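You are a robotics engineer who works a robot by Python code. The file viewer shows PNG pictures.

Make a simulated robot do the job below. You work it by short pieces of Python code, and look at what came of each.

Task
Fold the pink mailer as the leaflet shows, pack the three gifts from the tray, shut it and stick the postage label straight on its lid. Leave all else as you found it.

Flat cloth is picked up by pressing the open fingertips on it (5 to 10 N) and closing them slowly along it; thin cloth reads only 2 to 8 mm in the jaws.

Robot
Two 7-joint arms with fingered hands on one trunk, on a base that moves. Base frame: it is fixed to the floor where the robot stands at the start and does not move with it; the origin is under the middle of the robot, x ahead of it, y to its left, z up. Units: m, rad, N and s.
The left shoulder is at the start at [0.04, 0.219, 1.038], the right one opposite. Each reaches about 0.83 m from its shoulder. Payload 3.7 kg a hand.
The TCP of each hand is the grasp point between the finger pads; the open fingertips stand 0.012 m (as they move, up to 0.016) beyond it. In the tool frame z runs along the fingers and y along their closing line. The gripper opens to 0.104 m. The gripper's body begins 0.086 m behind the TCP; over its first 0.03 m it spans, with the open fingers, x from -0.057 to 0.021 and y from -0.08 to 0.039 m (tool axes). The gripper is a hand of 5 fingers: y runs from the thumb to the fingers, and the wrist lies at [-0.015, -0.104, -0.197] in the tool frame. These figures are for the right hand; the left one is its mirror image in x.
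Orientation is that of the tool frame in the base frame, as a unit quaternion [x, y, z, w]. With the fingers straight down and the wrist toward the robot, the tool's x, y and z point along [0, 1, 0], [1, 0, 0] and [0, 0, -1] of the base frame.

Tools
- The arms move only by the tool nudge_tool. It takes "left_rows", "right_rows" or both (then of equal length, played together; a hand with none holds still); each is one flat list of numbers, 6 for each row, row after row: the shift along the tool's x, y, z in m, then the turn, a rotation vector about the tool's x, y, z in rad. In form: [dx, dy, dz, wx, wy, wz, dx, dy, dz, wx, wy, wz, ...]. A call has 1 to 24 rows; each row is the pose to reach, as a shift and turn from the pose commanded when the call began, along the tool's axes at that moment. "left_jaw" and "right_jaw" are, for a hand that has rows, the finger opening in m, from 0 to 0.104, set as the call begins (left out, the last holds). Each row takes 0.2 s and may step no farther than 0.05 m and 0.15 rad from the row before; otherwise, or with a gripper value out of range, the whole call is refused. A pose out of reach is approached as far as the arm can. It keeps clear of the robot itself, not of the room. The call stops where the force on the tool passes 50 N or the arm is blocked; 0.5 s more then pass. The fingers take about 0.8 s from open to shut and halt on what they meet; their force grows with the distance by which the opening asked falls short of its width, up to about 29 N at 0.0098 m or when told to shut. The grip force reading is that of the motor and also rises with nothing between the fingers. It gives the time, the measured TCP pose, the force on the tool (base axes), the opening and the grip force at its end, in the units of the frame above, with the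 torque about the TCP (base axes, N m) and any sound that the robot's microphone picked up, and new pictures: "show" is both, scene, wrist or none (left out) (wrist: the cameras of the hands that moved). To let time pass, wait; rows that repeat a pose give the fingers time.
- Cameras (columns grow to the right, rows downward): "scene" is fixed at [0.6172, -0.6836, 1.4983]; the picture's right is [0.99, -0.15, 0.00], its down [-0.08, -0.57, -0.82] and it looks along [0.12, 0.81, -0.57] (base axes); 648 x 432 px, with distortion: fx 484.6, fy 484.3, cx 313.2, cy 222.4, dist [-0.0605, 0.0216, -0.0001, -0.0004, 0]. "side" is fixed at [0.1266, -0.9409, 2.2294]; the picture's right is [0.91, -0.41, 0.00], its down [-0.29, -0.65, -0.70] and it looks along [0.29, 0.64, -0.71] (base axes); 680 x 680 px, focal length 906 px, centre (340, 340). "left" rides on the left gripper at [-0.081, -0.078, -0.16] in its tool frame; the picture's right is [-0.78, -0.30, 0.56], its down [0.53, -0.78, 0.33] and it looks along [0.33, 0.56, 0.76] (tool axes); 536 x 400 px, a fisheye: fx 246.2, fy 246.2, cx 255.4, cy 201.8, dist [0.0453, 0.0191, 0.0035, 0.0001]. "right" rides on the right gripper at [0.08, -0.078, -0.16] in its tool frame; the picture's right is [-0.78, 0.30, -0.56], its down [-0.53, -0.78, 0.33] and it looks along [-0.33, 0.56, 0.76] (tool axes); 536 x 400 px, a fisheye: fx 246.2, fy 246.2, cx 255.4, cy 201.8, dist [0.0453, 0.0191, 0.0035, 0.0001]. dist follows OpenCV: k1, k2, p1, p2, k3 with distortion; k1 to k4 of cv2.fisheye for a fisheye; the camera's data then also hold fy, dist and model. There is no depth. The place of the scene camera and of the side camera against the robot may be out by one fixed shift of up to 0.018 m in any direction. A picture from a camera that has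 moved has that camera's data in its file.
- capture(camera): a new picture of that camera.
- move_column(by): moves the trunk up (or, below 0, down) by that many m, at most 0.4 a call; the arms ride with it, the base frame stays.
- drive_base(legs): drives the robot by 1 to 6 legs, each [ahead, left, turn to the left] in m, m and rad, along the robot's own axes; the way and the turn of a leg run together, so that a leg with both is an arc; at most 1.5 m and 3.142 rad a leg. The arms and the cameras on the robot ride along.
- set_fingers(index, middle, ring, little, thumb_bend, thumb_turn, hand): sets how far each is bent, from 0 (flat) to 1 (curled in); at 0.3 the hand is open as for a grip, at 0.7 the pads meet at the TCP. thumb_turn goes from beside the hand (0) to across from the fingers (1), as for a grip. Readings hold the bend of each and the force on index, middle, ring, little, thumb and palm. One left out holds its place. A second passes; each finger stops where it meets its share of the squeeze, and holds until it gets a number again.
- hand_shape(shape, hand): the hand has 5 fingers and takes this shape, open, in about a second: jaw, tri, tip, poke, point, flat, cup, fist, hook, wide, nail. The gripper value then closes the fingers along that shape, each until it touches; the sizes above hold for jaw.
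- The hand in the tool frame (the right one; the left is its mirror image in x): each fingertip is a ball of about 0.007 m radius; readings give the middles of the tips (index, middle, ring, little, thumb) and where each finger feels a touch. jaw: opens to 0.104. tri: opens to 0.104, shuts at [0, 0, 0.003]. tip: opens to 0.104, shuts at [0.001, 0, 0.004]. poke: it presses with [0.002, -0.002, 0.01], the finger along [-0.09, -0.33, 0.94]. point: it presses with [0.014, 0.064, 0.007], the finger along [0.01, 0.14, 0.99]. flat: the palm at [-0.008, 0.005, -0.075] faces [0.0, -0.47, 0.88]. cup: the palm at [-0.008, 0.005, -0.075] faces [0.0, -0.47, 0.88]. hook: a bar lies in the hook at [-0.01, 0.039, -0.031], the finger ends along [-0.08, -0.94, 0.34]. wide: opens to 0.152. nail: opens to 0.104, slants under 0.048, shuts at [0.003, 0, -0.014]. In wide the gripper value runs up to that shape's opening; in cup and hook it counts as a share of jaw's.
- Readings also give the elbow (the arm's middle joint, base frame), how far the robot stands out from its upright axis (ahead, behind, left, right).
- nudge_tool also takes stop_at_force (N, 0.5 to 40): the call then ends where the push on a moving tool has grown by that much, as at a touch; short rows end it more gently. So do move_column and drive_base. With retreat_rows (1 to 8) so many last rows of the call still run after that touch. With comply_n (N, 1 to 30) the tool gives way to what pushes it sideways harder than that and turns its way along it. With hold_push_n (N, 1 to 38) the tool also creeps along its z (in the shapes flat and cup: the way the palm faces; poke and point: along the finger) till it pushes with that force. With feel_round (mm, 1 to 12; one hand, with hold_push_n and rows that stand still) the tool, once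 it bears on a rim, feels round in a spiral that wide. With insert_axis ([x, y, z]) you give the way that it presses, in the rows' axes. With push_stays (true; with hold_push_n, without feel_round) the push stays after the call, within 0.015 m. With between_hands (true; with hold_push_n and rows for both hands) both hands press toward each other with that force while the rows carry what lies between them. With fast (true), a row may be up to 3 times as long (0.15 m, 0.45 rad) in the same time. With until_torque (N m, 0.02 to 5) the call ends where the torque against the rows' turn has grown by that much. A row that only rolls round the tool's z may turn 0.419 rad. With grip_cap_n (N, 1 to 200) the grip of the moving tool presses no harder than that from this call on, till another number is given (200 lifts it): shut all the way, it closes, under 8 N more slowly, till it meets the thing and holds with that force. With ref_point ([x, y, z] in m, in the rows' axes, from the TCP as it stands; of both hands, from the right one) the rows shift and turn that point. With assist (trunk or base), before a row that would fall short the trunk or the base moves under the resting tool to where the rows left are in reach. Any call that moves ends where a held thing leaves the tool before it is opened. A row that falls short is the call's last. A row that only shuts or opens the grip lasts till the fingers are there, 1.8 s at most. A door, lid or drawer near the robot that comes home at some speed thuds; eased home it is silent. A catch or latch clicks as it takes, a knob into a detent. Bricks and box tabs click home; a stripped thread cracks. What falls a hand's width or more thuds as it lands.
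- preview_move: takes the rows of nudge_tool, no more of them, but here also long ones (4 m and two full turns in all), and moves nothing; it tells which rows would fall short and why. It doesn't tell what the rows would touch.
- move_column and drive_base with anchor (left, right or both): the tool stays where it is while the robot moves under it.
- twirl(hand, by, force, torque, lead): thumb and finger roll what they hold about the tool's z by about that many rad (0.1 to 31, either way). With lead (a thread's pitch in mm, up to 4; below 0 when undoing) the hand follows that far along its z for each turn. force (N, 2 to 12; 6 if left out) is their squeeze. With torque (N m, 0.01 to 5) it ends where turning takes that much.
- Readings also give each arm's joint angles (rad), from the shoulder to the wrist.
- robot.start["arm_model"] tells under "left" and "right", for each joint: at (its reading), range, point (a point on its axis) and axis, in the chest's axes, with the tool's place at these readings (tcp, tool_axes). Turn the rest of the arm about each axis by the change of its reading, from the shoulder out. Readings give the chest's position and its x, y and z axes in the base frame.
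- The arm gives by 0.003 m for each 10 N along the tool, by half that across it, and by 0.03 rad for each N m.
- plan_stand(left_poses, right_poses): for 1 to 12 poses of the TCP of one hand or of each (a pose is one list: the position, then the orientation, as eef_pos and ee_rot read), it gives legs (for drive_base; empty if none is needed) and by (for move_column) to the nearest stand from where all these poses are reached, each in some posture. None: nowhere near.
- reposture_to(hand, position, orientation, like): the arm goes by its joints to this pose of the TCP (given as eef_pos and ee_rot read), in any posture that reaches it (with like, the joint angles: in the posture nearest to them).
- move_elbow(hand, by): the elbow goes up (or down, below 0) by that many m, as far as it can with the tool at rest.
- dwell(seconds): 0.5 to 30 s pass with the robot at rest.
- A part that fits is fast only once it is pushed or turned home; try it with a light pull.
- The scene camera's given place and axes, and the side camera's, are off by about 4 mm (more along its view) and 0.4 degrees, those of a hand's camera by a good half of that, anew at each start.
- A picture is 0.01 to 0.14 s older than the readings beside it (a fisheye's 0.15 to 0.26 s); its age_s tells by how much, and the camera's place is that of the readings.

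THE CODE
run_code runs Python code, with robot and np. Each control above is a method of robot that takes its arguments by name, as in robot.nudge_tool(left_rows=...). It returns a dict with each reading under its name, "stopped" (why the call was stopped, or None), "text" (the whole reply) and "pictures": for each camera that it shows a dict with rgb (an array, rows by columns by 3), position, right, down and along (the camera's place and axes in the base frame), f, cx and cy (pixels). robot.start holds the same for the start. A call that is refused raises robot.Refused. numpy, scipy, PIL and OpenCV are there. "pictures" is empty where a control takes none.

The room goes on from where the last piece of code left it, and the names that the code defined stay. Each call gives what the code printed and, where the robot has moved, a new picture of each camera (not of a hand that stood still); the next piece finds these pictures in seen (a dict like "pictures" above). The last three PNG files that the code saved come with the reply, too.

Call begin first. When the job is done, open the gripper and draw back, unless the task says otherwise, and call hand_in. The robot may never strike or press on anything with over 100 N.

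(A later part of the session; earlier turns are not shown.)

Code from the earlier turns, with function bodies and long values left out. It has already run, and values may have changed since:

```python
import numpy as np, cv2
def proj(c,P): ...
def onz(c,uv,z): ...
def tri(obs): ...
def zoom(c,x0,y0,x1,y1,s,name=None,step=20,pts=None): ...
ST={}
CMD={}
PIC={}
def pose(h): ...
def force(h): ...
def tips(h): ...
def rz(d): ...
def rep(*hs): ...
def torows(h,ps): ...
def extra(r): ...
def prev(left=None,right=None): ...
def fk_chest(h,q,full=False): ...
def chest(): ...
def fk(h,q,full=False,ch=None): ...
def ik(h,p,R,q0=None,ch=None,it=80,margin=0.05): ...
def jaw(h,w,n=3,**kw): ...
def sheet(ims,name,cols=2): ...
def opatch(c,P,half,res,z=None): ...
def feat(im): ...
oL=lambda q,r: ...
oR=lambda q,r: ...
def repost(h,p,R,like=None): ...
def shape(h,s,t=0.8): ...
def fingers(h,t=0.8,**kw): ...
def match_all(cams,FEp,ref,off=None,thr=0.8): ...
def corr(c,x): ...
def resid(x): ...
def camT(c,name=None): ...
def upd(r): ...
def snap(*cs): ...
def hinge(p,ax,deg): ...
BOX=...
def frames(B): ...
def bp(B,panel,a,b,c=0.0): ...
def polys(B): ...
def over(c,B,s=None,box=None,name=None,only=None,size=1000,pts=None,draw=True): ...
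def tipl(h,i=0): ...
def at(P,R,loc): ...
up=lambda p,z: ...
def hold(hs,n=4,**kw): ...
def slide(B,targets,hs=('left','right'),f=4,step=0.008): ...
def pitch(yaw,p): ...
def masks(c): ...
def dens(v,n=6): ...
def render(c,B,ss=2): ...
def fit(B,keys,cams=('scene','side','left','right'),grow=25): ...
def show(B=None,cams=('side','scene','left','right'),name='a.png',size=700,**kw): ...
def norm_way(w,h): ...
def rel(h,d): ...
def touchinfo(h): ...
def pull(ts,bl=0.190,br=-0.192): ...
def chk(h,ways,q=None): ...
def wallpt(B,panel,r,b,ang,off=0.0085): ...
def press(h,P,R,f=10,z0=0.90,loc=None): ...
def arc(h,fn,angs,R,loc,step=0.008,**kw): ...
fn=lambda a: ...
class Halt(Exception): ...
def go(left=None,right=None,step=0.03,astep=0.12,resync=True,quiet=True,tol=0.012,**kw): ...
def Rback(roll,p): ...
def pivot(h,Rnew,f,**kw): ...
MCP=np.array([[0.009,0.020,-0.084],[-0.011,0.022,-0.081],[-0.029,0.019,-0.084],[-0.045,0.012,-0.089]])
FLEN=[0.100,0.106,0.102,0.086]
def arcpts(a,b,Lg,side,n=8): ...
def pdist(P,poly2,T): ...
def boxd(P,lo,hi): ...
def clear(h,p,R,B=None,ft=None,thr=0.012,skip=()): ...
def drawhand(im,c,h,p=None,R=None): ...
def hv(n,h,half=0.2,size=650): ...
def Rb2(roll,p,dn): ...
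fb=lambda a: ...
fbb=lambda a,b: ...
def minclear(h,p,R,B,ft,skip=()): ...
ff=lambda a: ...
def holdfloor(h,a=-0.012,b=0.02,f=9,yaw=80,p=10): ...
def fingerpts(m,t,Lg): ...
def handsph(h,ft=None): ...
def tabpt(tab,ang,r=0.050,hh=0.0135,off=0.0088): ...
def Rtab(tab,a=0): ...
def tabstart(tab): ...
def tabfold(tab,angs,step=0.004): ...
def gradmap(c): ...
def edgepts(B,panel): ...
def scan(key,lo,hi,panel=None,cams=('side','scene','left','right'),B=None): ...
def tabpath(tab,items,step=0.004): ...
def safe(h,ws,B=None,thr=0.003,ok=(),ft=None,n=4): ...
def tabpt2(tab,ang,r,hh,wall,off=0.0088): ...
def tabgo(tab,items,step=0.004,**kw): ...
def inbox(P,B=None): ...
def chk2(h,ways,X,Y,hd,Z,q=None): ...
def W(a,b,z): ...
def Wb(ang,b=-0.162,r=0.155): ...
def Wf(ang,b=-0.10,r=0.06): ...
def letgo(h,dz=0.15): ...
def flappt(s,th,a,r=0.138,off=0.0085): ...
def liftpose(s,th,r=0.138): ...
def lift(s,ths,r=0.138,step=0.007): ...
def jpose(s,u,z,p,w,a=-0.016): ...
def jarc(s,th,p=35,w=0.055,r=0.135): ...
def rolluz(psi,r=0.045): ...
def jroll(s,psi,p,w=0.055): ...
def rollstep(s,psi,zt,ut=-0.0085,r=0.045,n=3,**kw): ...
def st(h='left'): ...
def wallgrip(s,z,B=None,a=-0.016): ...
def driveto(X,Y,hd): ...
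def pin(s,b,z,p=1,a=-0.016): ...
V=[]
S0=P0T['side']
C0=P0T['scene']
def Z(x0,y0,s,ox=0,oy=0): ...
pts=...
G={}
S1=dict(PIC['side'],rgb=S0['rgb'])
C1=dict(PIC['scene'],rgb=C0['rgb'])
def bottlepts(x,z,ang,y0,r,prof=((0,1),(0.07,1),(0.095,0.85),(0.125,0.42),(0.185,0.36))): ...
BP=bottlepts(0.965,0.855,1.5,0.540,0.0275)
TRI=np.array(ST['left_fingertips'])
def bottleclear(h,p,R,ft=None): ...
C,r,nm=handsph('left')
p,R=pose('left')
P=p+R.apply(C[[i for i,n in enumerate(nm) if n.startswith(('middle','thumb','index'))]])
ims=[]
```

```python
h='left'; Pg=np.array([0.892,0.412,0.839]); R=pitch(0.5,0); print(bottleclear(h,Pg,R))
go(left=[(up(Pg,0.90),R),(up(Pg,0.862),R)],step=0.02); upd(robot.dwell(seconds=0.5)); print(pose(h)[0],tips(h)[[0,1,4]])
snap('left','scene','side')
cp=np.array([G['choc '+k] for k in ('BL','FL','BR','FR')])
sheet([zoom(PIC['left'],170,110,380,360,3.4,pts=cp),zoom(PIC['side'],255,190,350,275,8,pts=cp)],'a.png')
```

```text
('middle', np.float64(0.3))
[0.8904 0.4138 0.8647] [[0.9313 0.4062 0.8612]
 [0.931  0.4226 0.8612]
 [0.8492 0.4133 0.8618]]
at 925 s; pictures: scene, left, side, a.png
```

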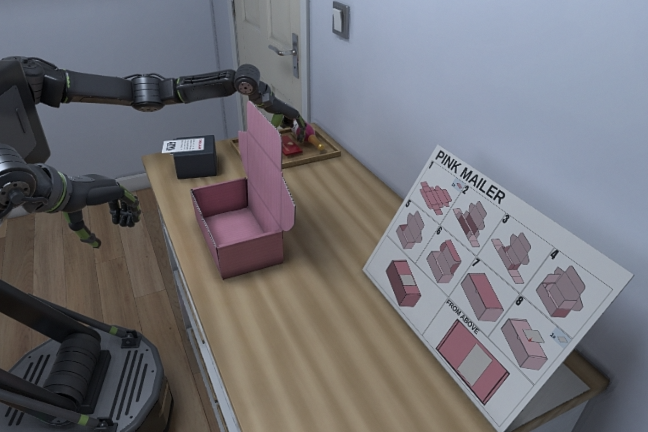

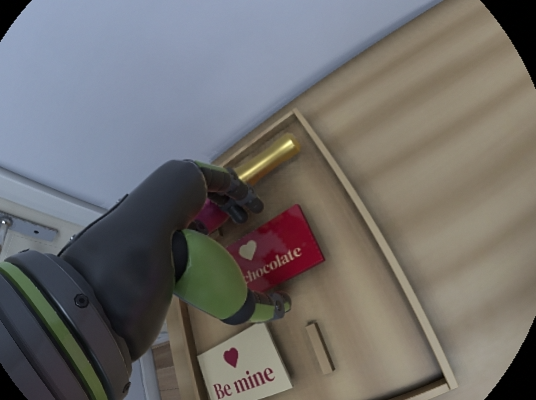

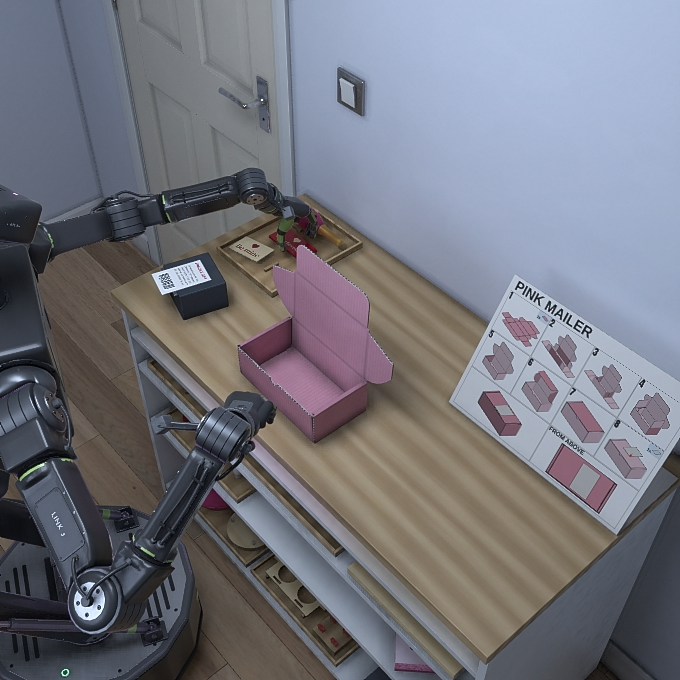

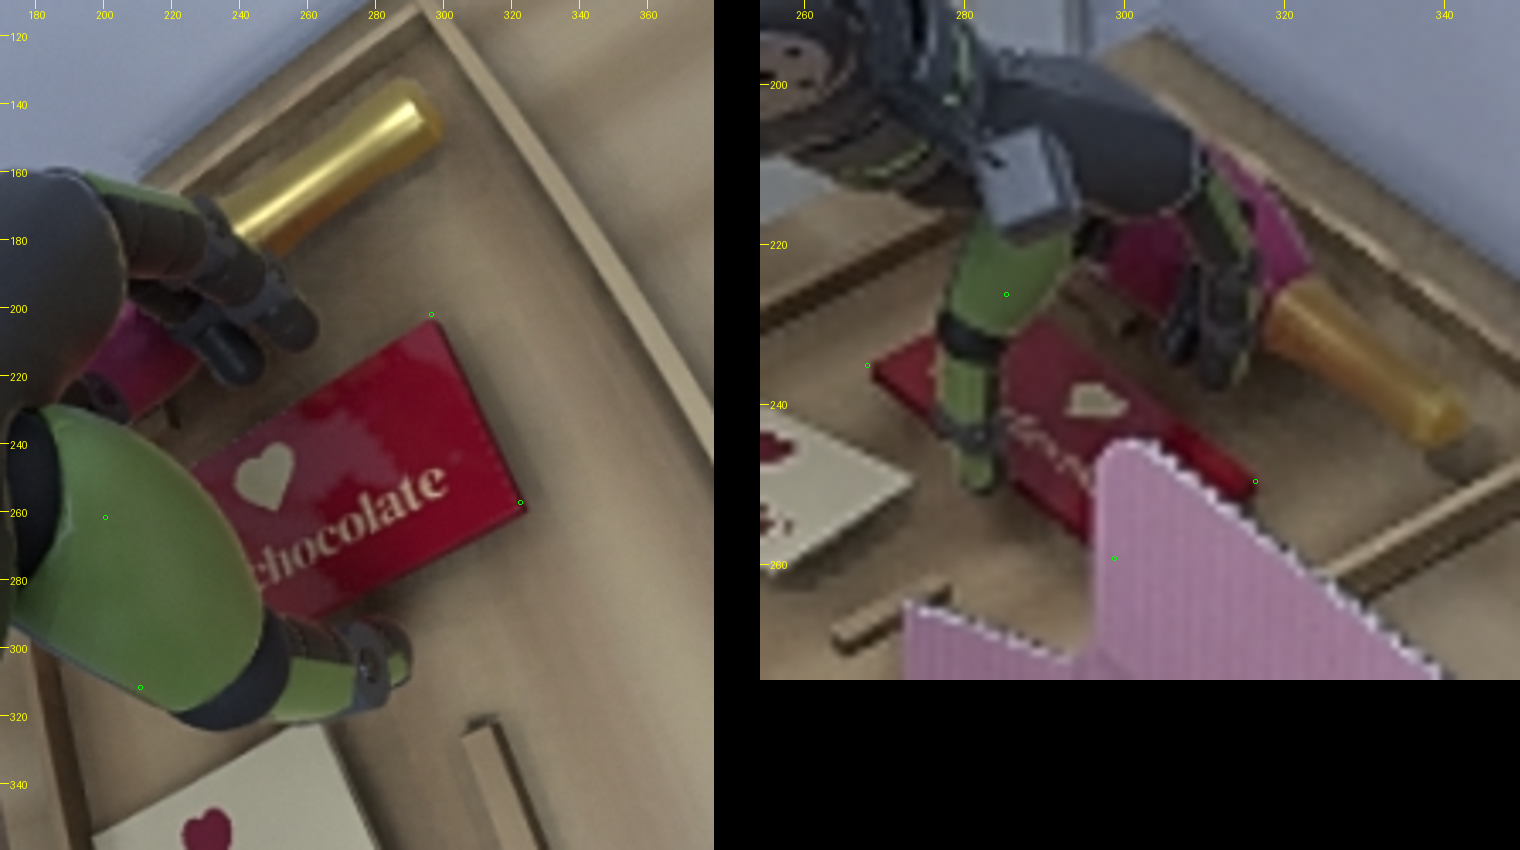

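```python
def goto(h,p,R,tol=0.0008,n=2,step=0.006,**kw):
    for k in range(n):
        go(**{h:[(p,R)]},step=step,**kw); 
        if np.linalg.norm(pose(h)[0]-p)<tol or np.linalg.norm(force(h))>1.8: break
    print('at',pose(h)[0],'F',force(h).round(1),ST[h+'_finger forces'])
Pg=np.array([0.8905,0.4125,0.839]); goto(h,Pg,R,stop_at_force=3)
jaw(h,0.0,6,grip_cap_n=10); print(ST['left_opening'],ST['left_grasp_force'],ST['left_finger forces'],force(h),tips(h)[[0,1,4]])
F0=force(h); p,_=CMD[h]; go(left=[(p+[-0.002,0,0.01],R),(p+[-0.004,0,0.035],R)],step=0.006,resync=False); r=upd(robot.dwell(seconds=0.8)); print(ST['left_opening'],ST['left_finger forces'],ST['left_mean force'])
snap('left','scene','side')
sheet([zoom(PIC['left'],170,110,380,360,3.4),zoom(PIC['side'],255,180,350,275,8)],'a.png')
```

```text
at [0.8939 0.4085 0.8374] F [ 0.6 -0.1  1.7] [0.0, 1.6, 0.0, 0.0, 0.1, 0.0]
0.0505 10.3 [4.8, 5.6, 0.1, 0.0, 9.3, 0.0] [0.5042 0.9979 1.8   ] [[0.9252 0.3997 0.8334]
 [0.9265 0.4174 0.8332]
 [0.8611 0.4078 0.8344]]
0.0502 [4.7, 4.4, 0.0, 0.0, 9.2, 0.0] [0.02, 0.02, -0.63]
at 931 s; pictures: scene, left, side, a.png
```

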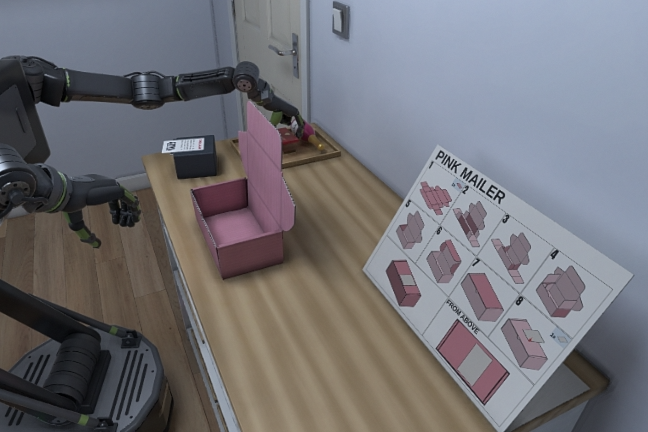

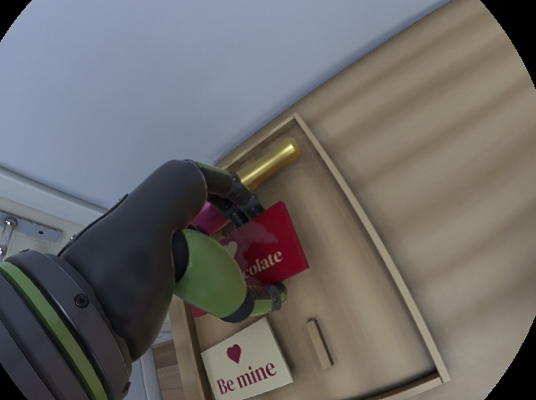

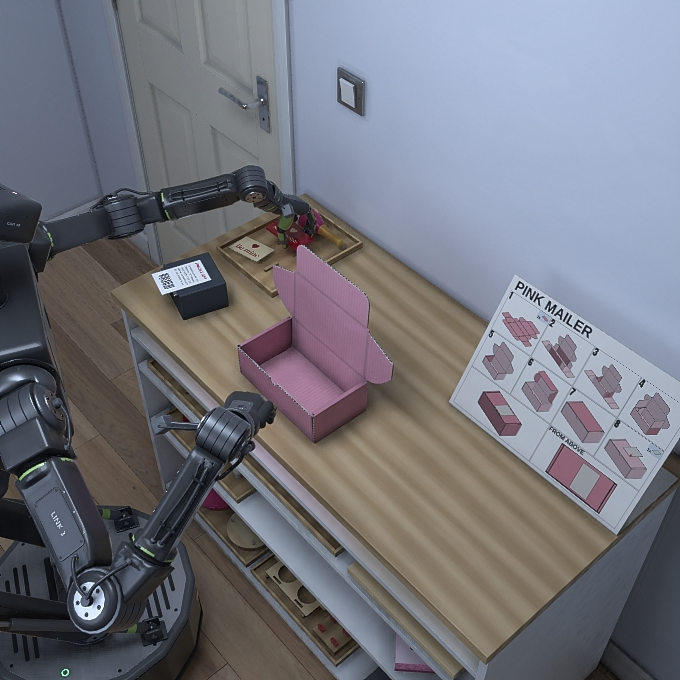

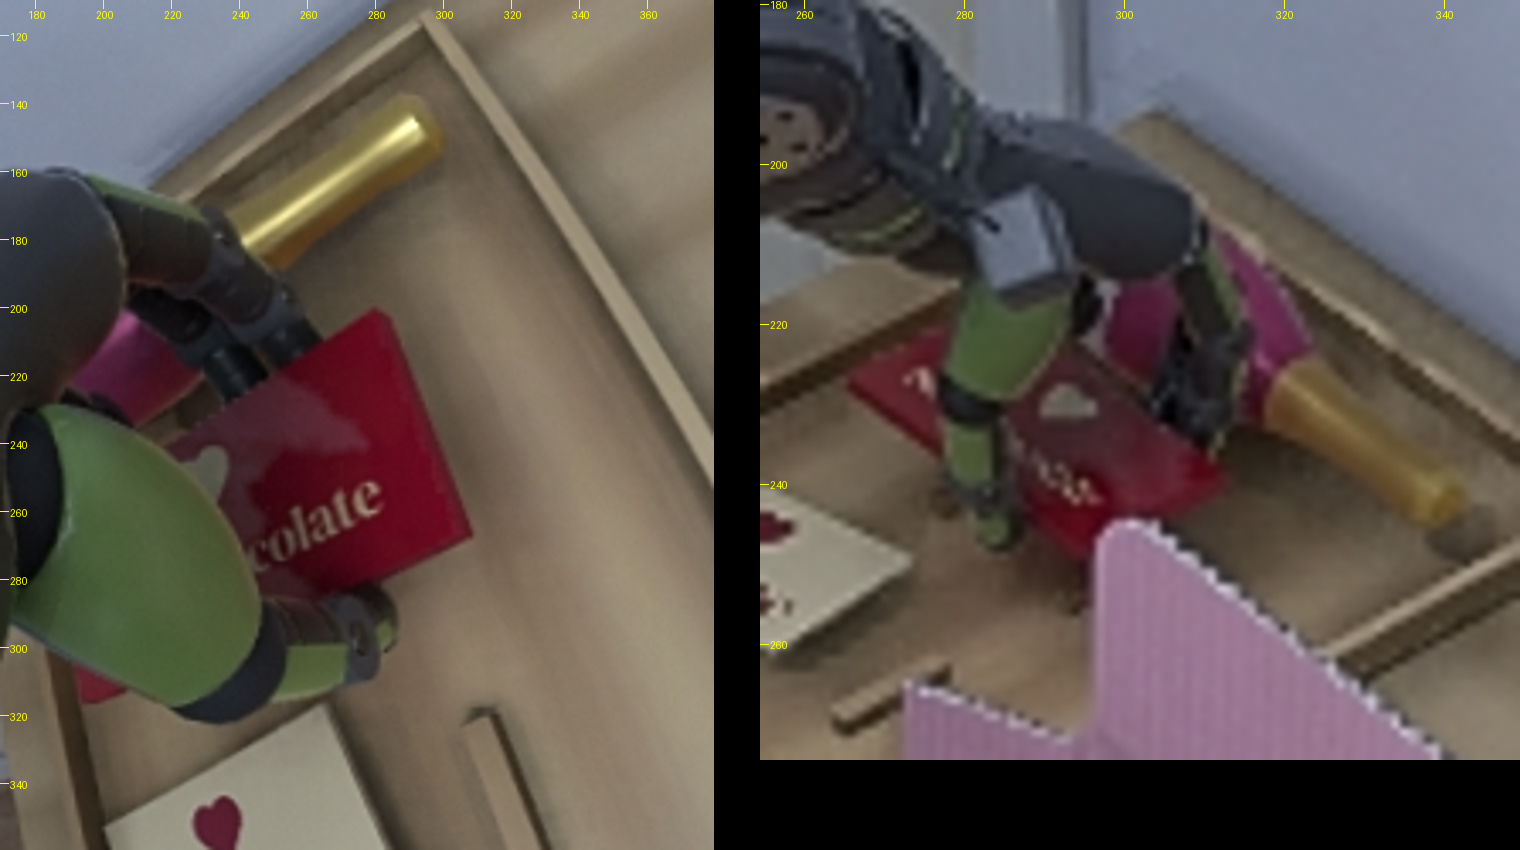

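```python
Rb=rz(BOX['yaw'])*pitch(-90,0)
w=[(np.array([0.87,0.42,0.98]),R),(np.array([0.74,0.41,1.0]),pitch(-15,0)),(np.array([0.60,0.36,1.0]),pitch(-55,0)),(np.array([0.56,0.22,0.98]),Rb),(np.array([0.56,0.03,0.96]),Rb),(bp(BOX,'floor',-0.031,-0.044,0.112),Rb)]
safe(h,w,thr=0.006); go(left=w,step=0.025,astep=0.08,resync=False); upd(robot.dwell(seconds=0.5)); print(ST['left_opening'],inbox(pose(h)[0]))
snap(); 
def heldpts(h,c,L,Wd): 
    p,R=pose(h); return p+R.apply(np.array([[c[0]+i*L/2,c[1]+j*Wd/2,c[2]] for i in (-1,1) for j in (-1,1)]))
cp=heldpts(h,(0.029,0,-0.003),0.119,0.0547); print(inbox(cp))
ims=[]
for n,s in (('scene',7),('side',7),('left',3),('right',5)):
    uv=proj(PIC[n],cp); ims.append(zoom(PIC[n],*(uv.min(0)-25),*(uv.max(0)+25),s,pts=cp))
sheet(ims,'a.png')
```

```text
NOTE: heard: thud | stopped in row 22 (left hand): the held thing left the tool; the commanded pose is now the measured one
Traceback (most recent call last):
  File "code136", line 3, in <module>
    safe(h,w,thr=0.006); go(left=w,step=0.025,astep=0.08,resync=False); upd(robot.dwell(seconds=0.5)); print(ST['left_opening'],inbox(pose(h)[0]))
                         ~~^^^^^^^^^^^^^^^^^^^^^^^^^^^^^^^^^^^^^^^^^^^
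  File "code40", line 17, in go
    raise Halt(r['stopped'])
Halt: stopped in row 22 (left hand): the held thing left the tool; the commanded pose is now the measured one
at 936 s; pictures: scene, left, side
```

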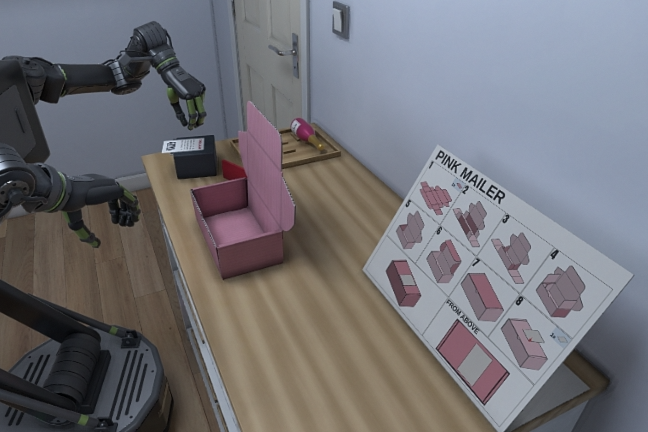

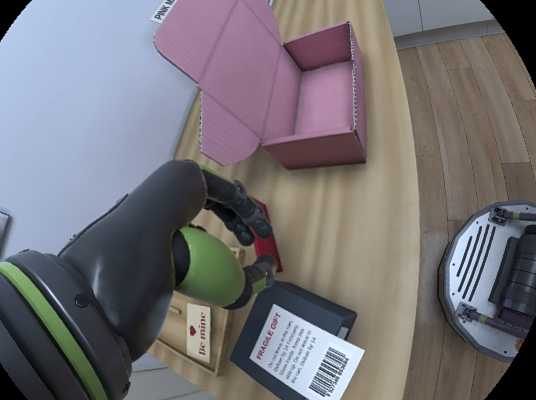

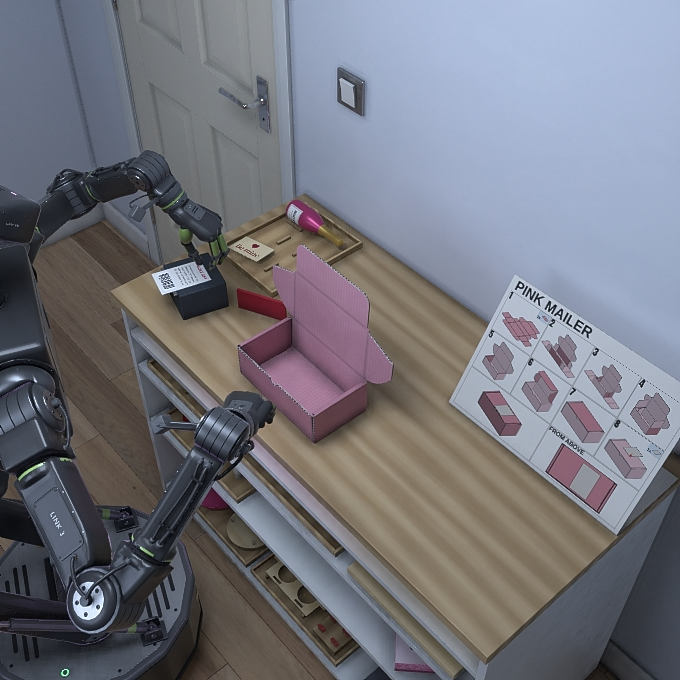

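```python
upd(robot.dwell(seconds=1.0)); snap(); rep()
sheet([zoom(PIC['side'],140,240,310,340,4.5),zoom(PIC['scene'],155,125,270,195,6.5),zoom(PIC['left'],190,170,380,400,3),zoom(PIC['right'],140,10,290,130,5)],'a.png')
sheet([zoom(PIC['side'],140,240,240,330,6),zoom(S0,140,240,240,330,6)],'b.png')
```

```text
left p [0.5974 0.3496 0.9981] y [ 0.54 -0.84 -0.  ] z [-0.  0. -1.] F [0.8 0.3 0.2] open 0.0001 grip 9.8 ff [0.0, 0.1, 0.1, 0.1, 0.0, 0.0] q [ 1.02  0.99 -0.6   2.14  1.36 -1.52  0.3 ]
right p [ 0.366  -0.1004  1.0294] y [0.74 0.65 0.17] z [ 0.13  0.11 -0.98] F [-0.4 -0.5  1.3] open 0.0397 grip 0.0 ff [0.1, 0.0, 0.0, 0.1, 0.0, 0.0] q [ 0.38  1.22  0.17  2.05  1.92 -1.49 -0.45]
at 938 s; pictures: scene, left, side, a.png, b.png
```

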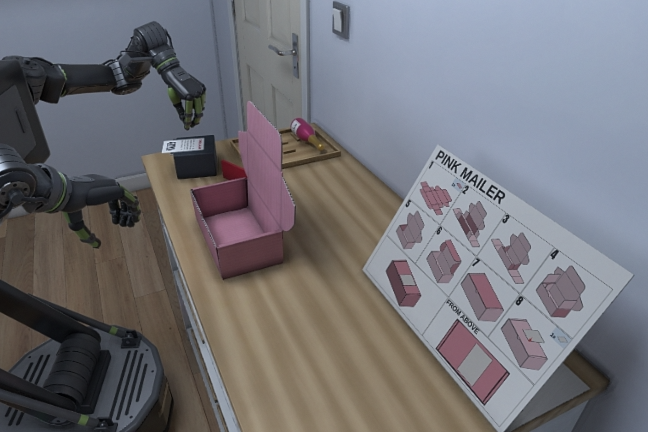

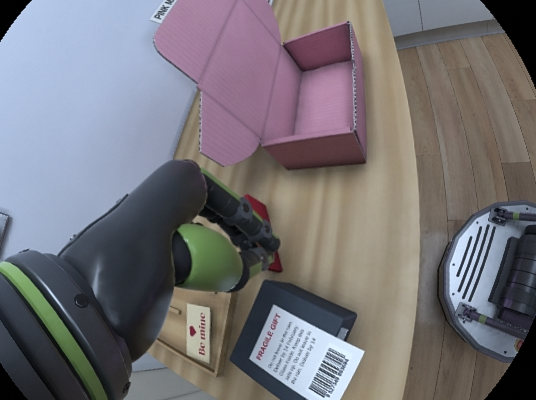

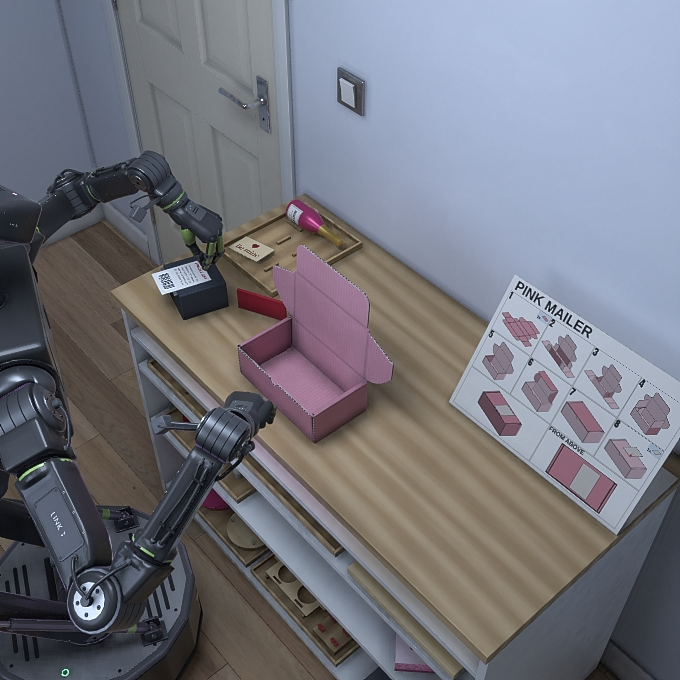

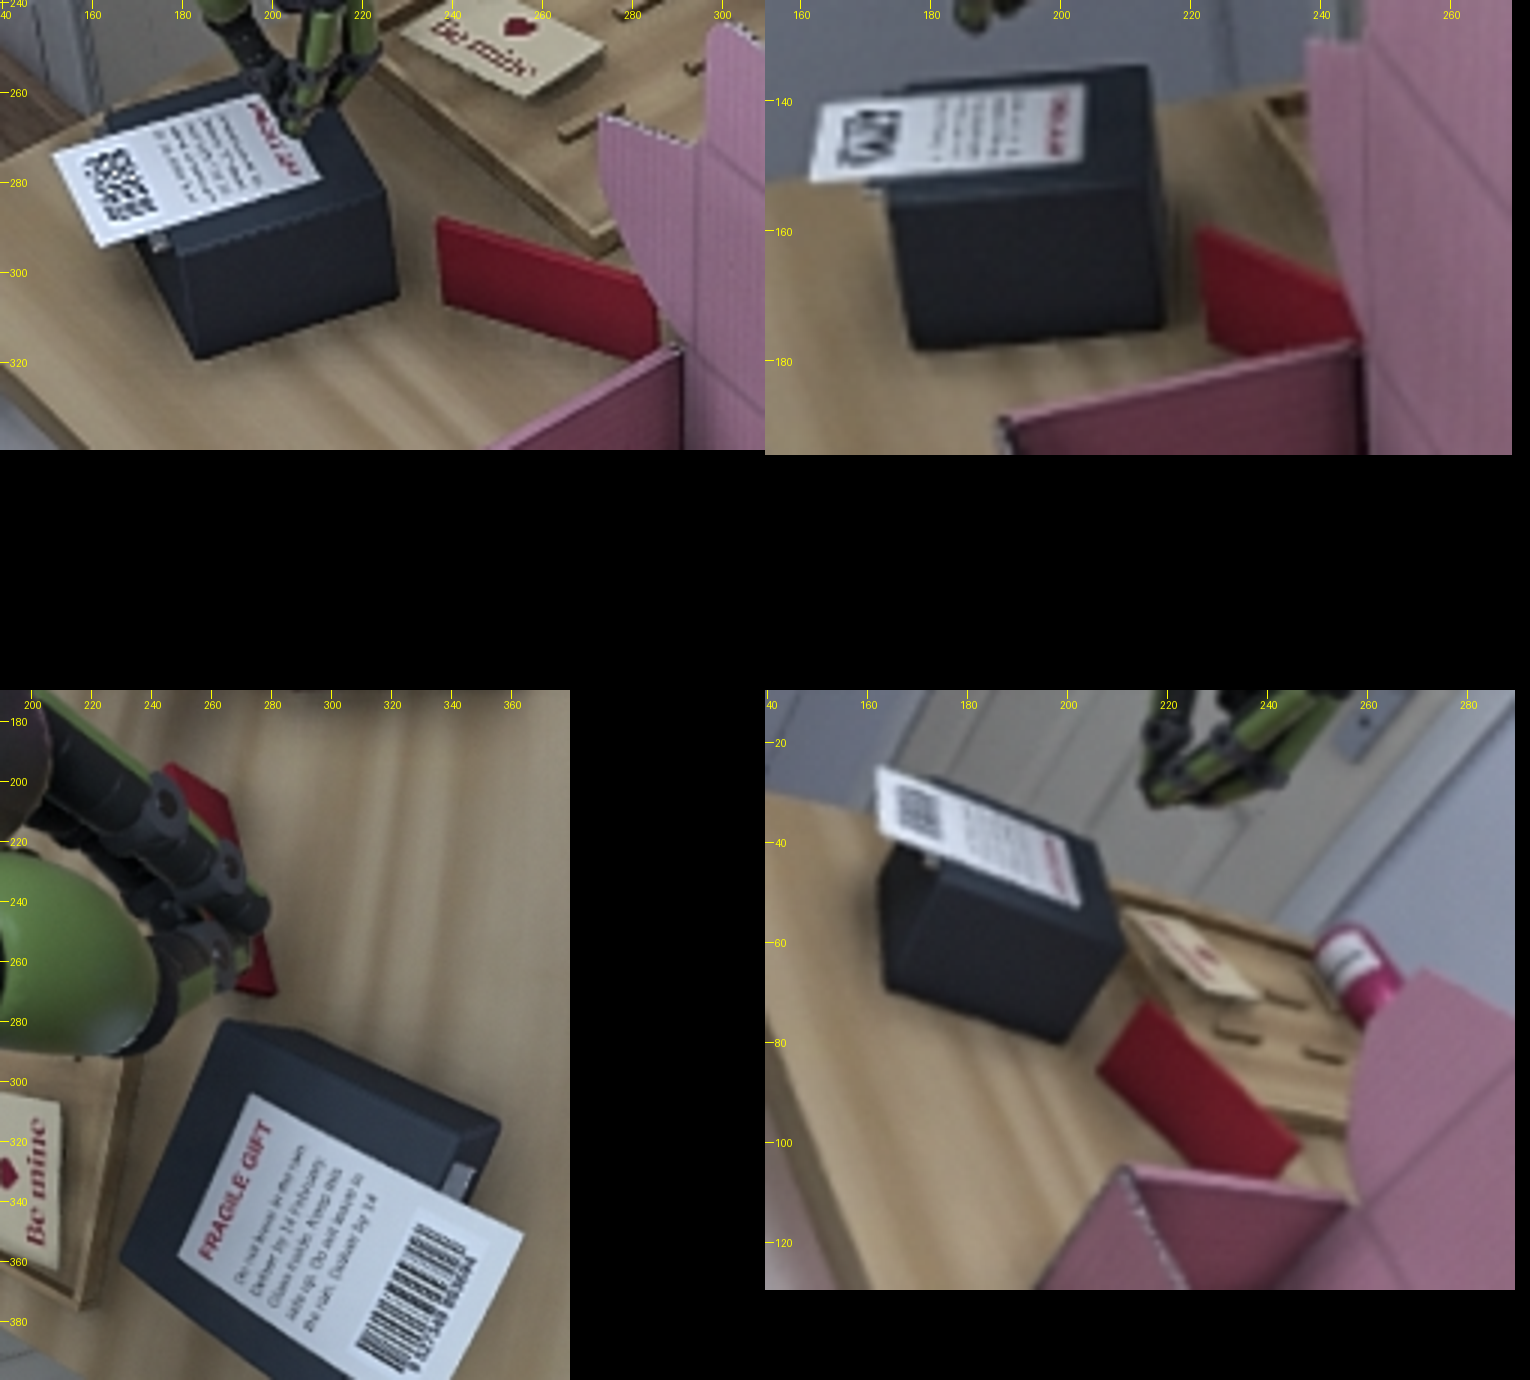

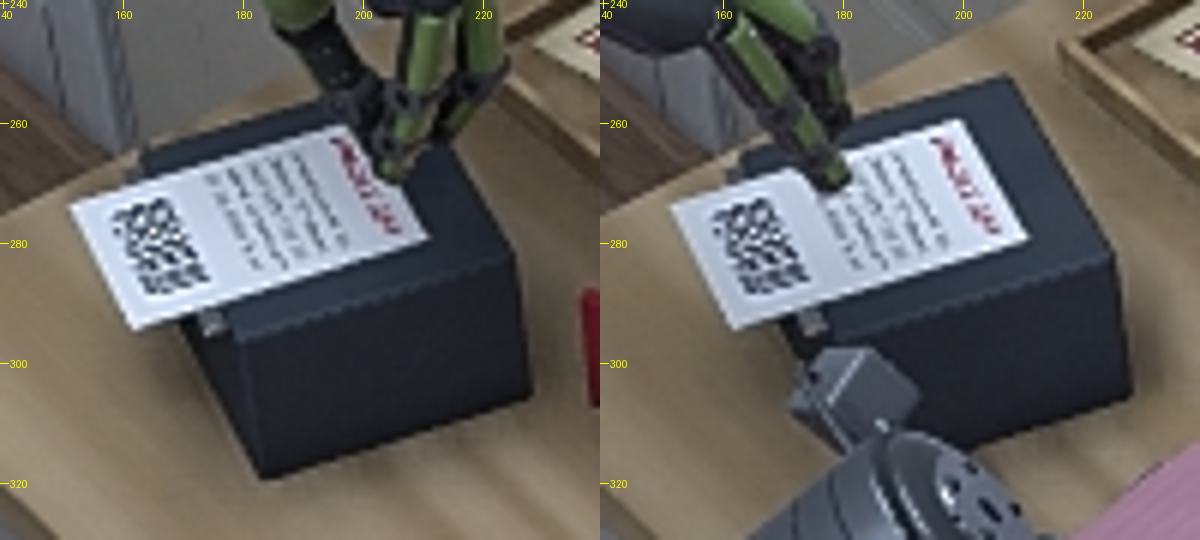

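```python
go(left=(np.array([0.66,0.40,1.0]),pitch(-30,0)),left_jaw=0.06,grip_cap_n=200); shape('left','jaw',0.6); snap()
def barpts(x,y,ang,L=0.119,Wd=0.0547,T=0.0085,z0=0.820):
    return np.array([np.array([x,y,z0])+rz(ang).apply([i*T/2,j*L/2,k*Wd]) for i in (-1,1) for j in (-1,1) for k in (0,1)])
def redmask(c):
    a=c['rgb'].astype(float); return ((a[...,0]>2.6*a[...,1])&(a[...,0]>45)&(a[...,0]>1.9*a[...,2])).astype(np.float32)
def hull(c,P,ss=4):
    H_,W_=c['rgb'].shape[:2]; m=np.zeros((H_*ss,W_*ss),np.uint8); uv=(proj(c,P)+0.5)*ss-0.5
    cv2.fillConvexPoly(m,cv2.convexHull(np.round(uv).astype(np.int32)),255); return cv2.resize(m,(W_,H_),interpolation=cv2.INTER_AREA)/255.
A=tri([(PIC['side'],(237.5,287.8)),(PIC['scene'],(221.8,159.8))]); print(A)
P=barpts(0.705,0.30,22)
ims=[]
for n,s in (('scene',9),('side',7),('left',4),('right',7)):
    uv=proj(PIC[n],P); ims.append(zoom(PIC[n],*(uv.min(0)-20),*(uv.max(0)+20),s,pts=P,step=10))
sheet(ims,'a.png')
```

```text
(array([0.6755, 0.3569, 0.8741]), [0.6, 0.5])
at 942 s; pictures: scene, left, side, a.png
```

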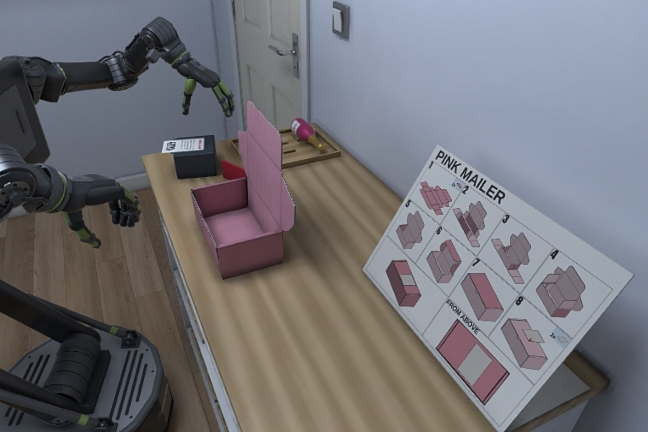

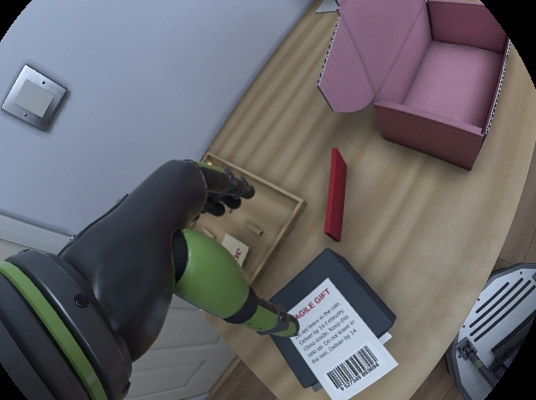

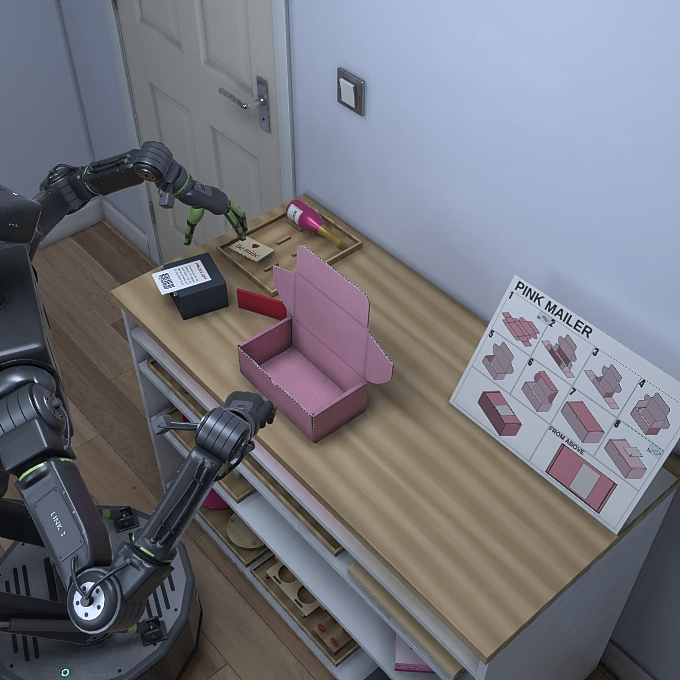

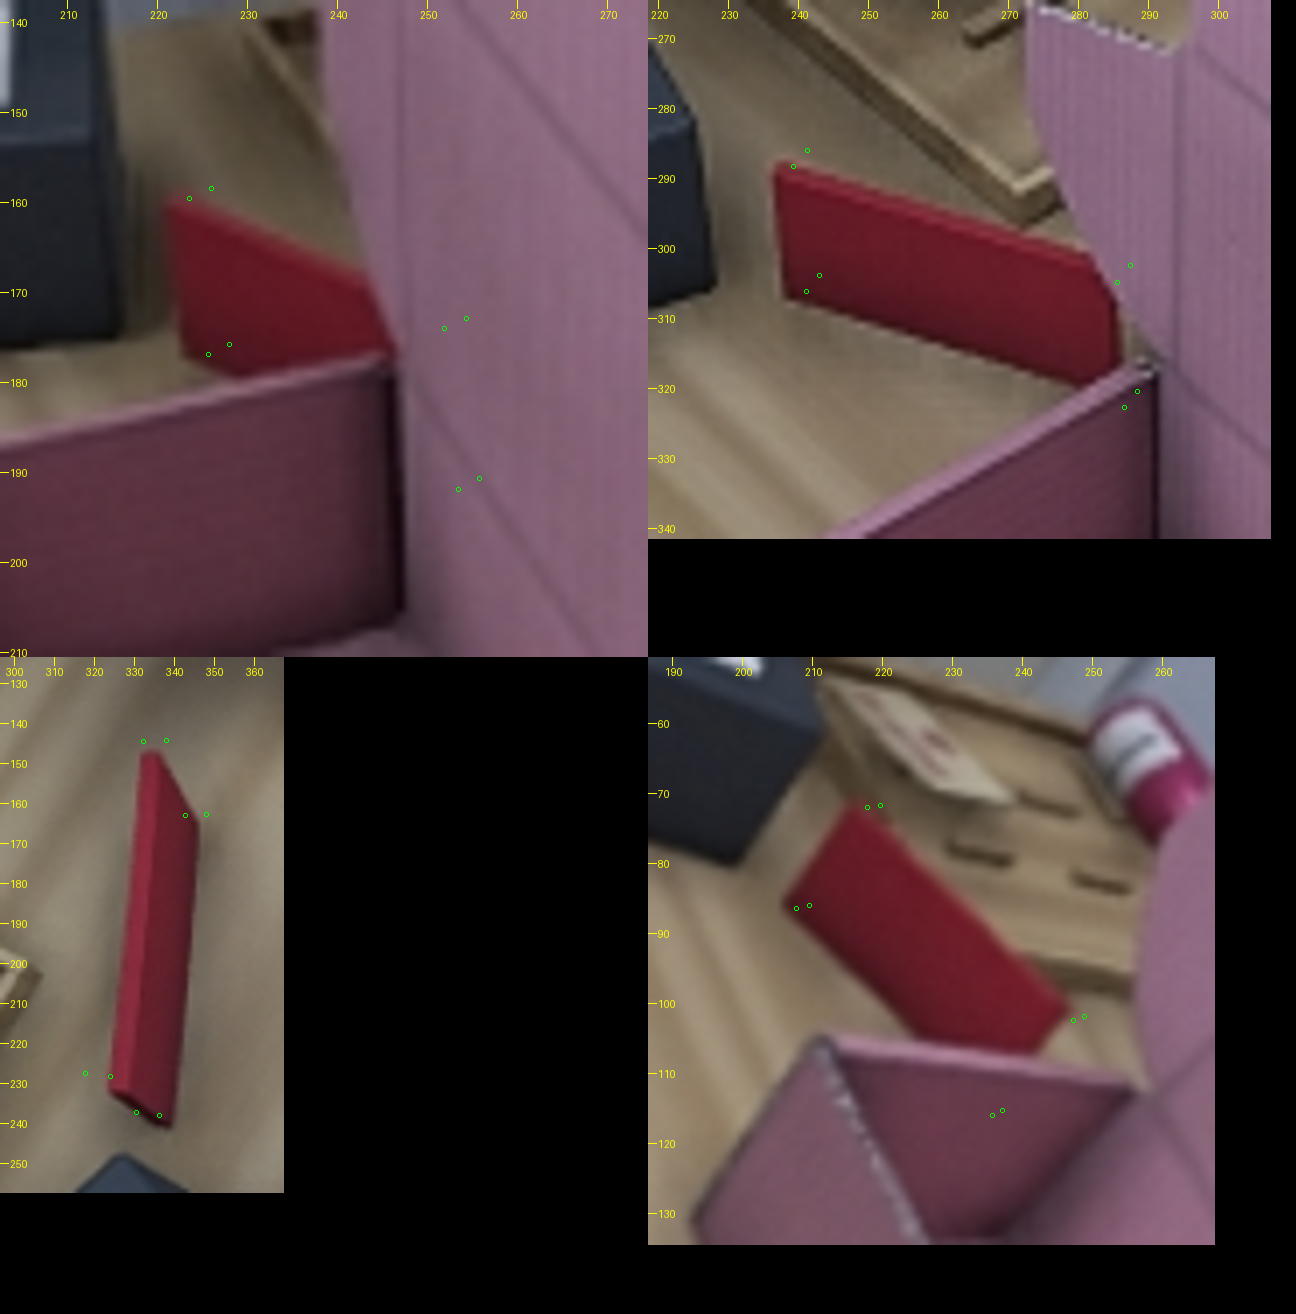

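```python
e1=onz(PIC['left'],(327,231.5),0.8747); e2=onz(PIC['left'],(334,147),0.8747); print(e1,e2,np.linalg.norm(e1-e2))
cb=(e1+e2)/2; ang=np.degrees(np.arctan2(e2[0]-e1[0],e1[1]-e2[1])); print(cb,ang)
c=PIC['left']
for k,uv in {'BR':(276,283),'x':(327,248)}.items(): pass
print('disp corner',onz(c,(327,248.5),0.82),onz(PIC['side'],(228,305.5),0.82),onz(PIC['side'],(183,319),0.82))
jaw('left',0.045,6); print(np.array(ST['left_fingertips']))
Rg=pitch(ang,0); Pg=up(cb,0.856)-Rg.apply([0.004,0,0])
for z in (0.95,0.9,0.856): print(z,clear('left',up(Pg,z),Rg,thr=0.02))
chk('left',[(up(Pg,0.95),Rg),(Pg,Rg)])
```

```text
[0.6735 0.3552 0.8747] [0.727  0.249  0.8747] 0.11888432972871274
[0.7002 0.3021 0.8747] 26.767649227251713
disp corner [0.6825 0.3731 0.82  ] [0.6572 0.3746 0.82  ] [0.5544 0.4043 0.82  ]
[[-0.006   0.0282  0.0033]
 [ 0.0107  0.0293  0.0038]
 [ 0.0272  0.0302  0.0013]
 [ 0.0424  0.0334 -0.0121]
 [-0.0003 -0.0293  0.0024]]
0.95 
0.9 wL-thumb 17, wL-palm 20, disp-littleT 18
0.856 lid-cam 18, wL-cam 16, wL-palm 19, disp-little 15
left err 0.0000 q [ 1.41  0.58 -1.27  1.71  0.81 -1.96  1.72] elbow [0.55 0.55 1.08] wrist [0.6  0.26 1.15]
left err 0.0000 q [ 1.26  0.58 -1.36  1.68  0.69 -1.81  1.79] elbow [0.54 0.55 1.04] wrist [0.6  0.26 1.05]
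at 946 s; pictures: scene, left, side
```

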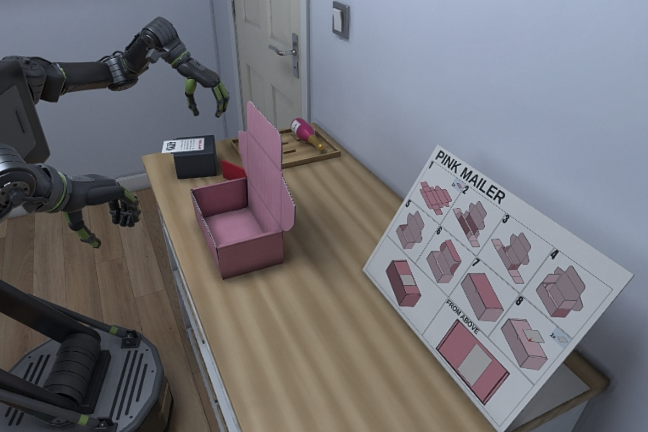

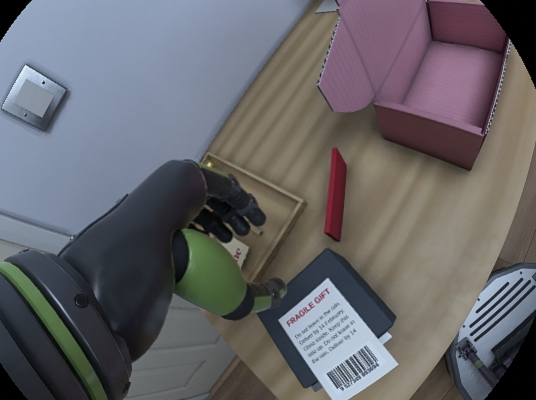

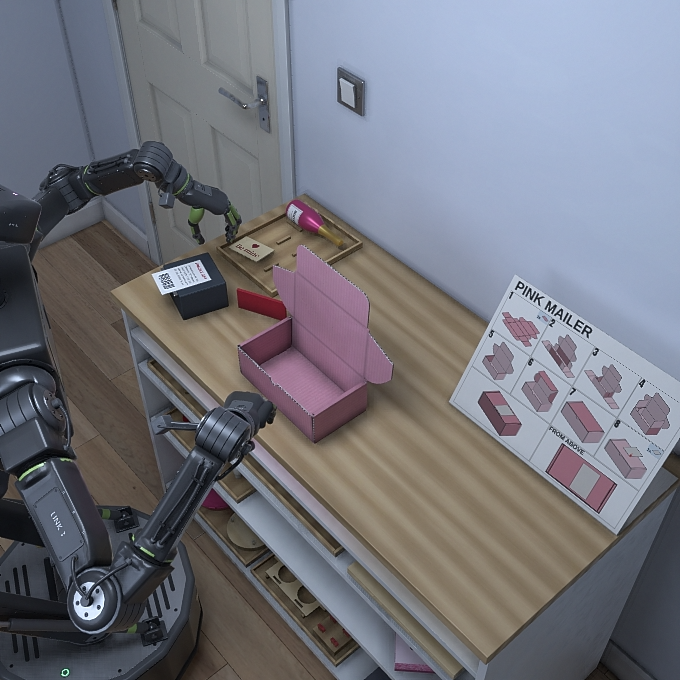

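```python
Pg[2]=0.861
w=[(np.array([0.68,0.36,0.99]),pitch(10,0)),(up(Pg,0.95),Rg),(up(Pg,0.895),Rg)]; safe(h,w,thr=0.008); go(left=w,step=0.02)
print(pose(h)[0],Pg); go(left=(Pg,Rg),step=0.008); print(pose(h)[0],force(h),ST['left_finger forces'])
jaw(h,0.020,3); jaw(h,0.0,6,grip_cap_n=12); print(ST['left_opening'],ST['left_grasp_force'],ST['left_finger forces'],force(h),tips(h)[[0,1,4]])
p,_=CMD[h]; go(left=[(p+[0,0,0.02],Rg)],step=0.006,resync=False); r=upd(robot.dwell(seconds=1.5)); print(ST['left_opening'],ST['left_finger forces'],ST['left_mean force'])
snap()
P=barpts(cb[0],cb[1],ang,z0=0.84); ims=[]
for n,s in (('scene',8),('side',6),('left',3),('right',6)):
    uv=proj(PIC[n],P); ims.append(zoom(PIC[n],*(uv.min(0)-20),*(uv.max(0)+20),s,pts=P,step=10))
sheet(ims,'a.png')
```

```text
[0.7044 0.2964 0.8913] [0.702  0.2985 0.861 ]
[0.7033 0.3006 0.864 ] [0.6889 0.2131 0.4   ] [0.1, 0.0, 0.0, 0.0, 0.0, 0.0]
0.0024 12.1 [7.5, 2.4, 0.5, 0.3, 10.7, 0.0] [ 0.3338  0.4226 -0.2   ] [[0.7126 0.2999 0.8607]
 [0.7044 0.3135 0.8603]
 [0.6952 0.2957 0.8608]]
0.0023 [7.6, 1.7, 1.1, 0.2, 10.7, 0.1] [-0.16, -0.08, -0.4]
at 957 s; pictures: scene, left, side, a.png
```

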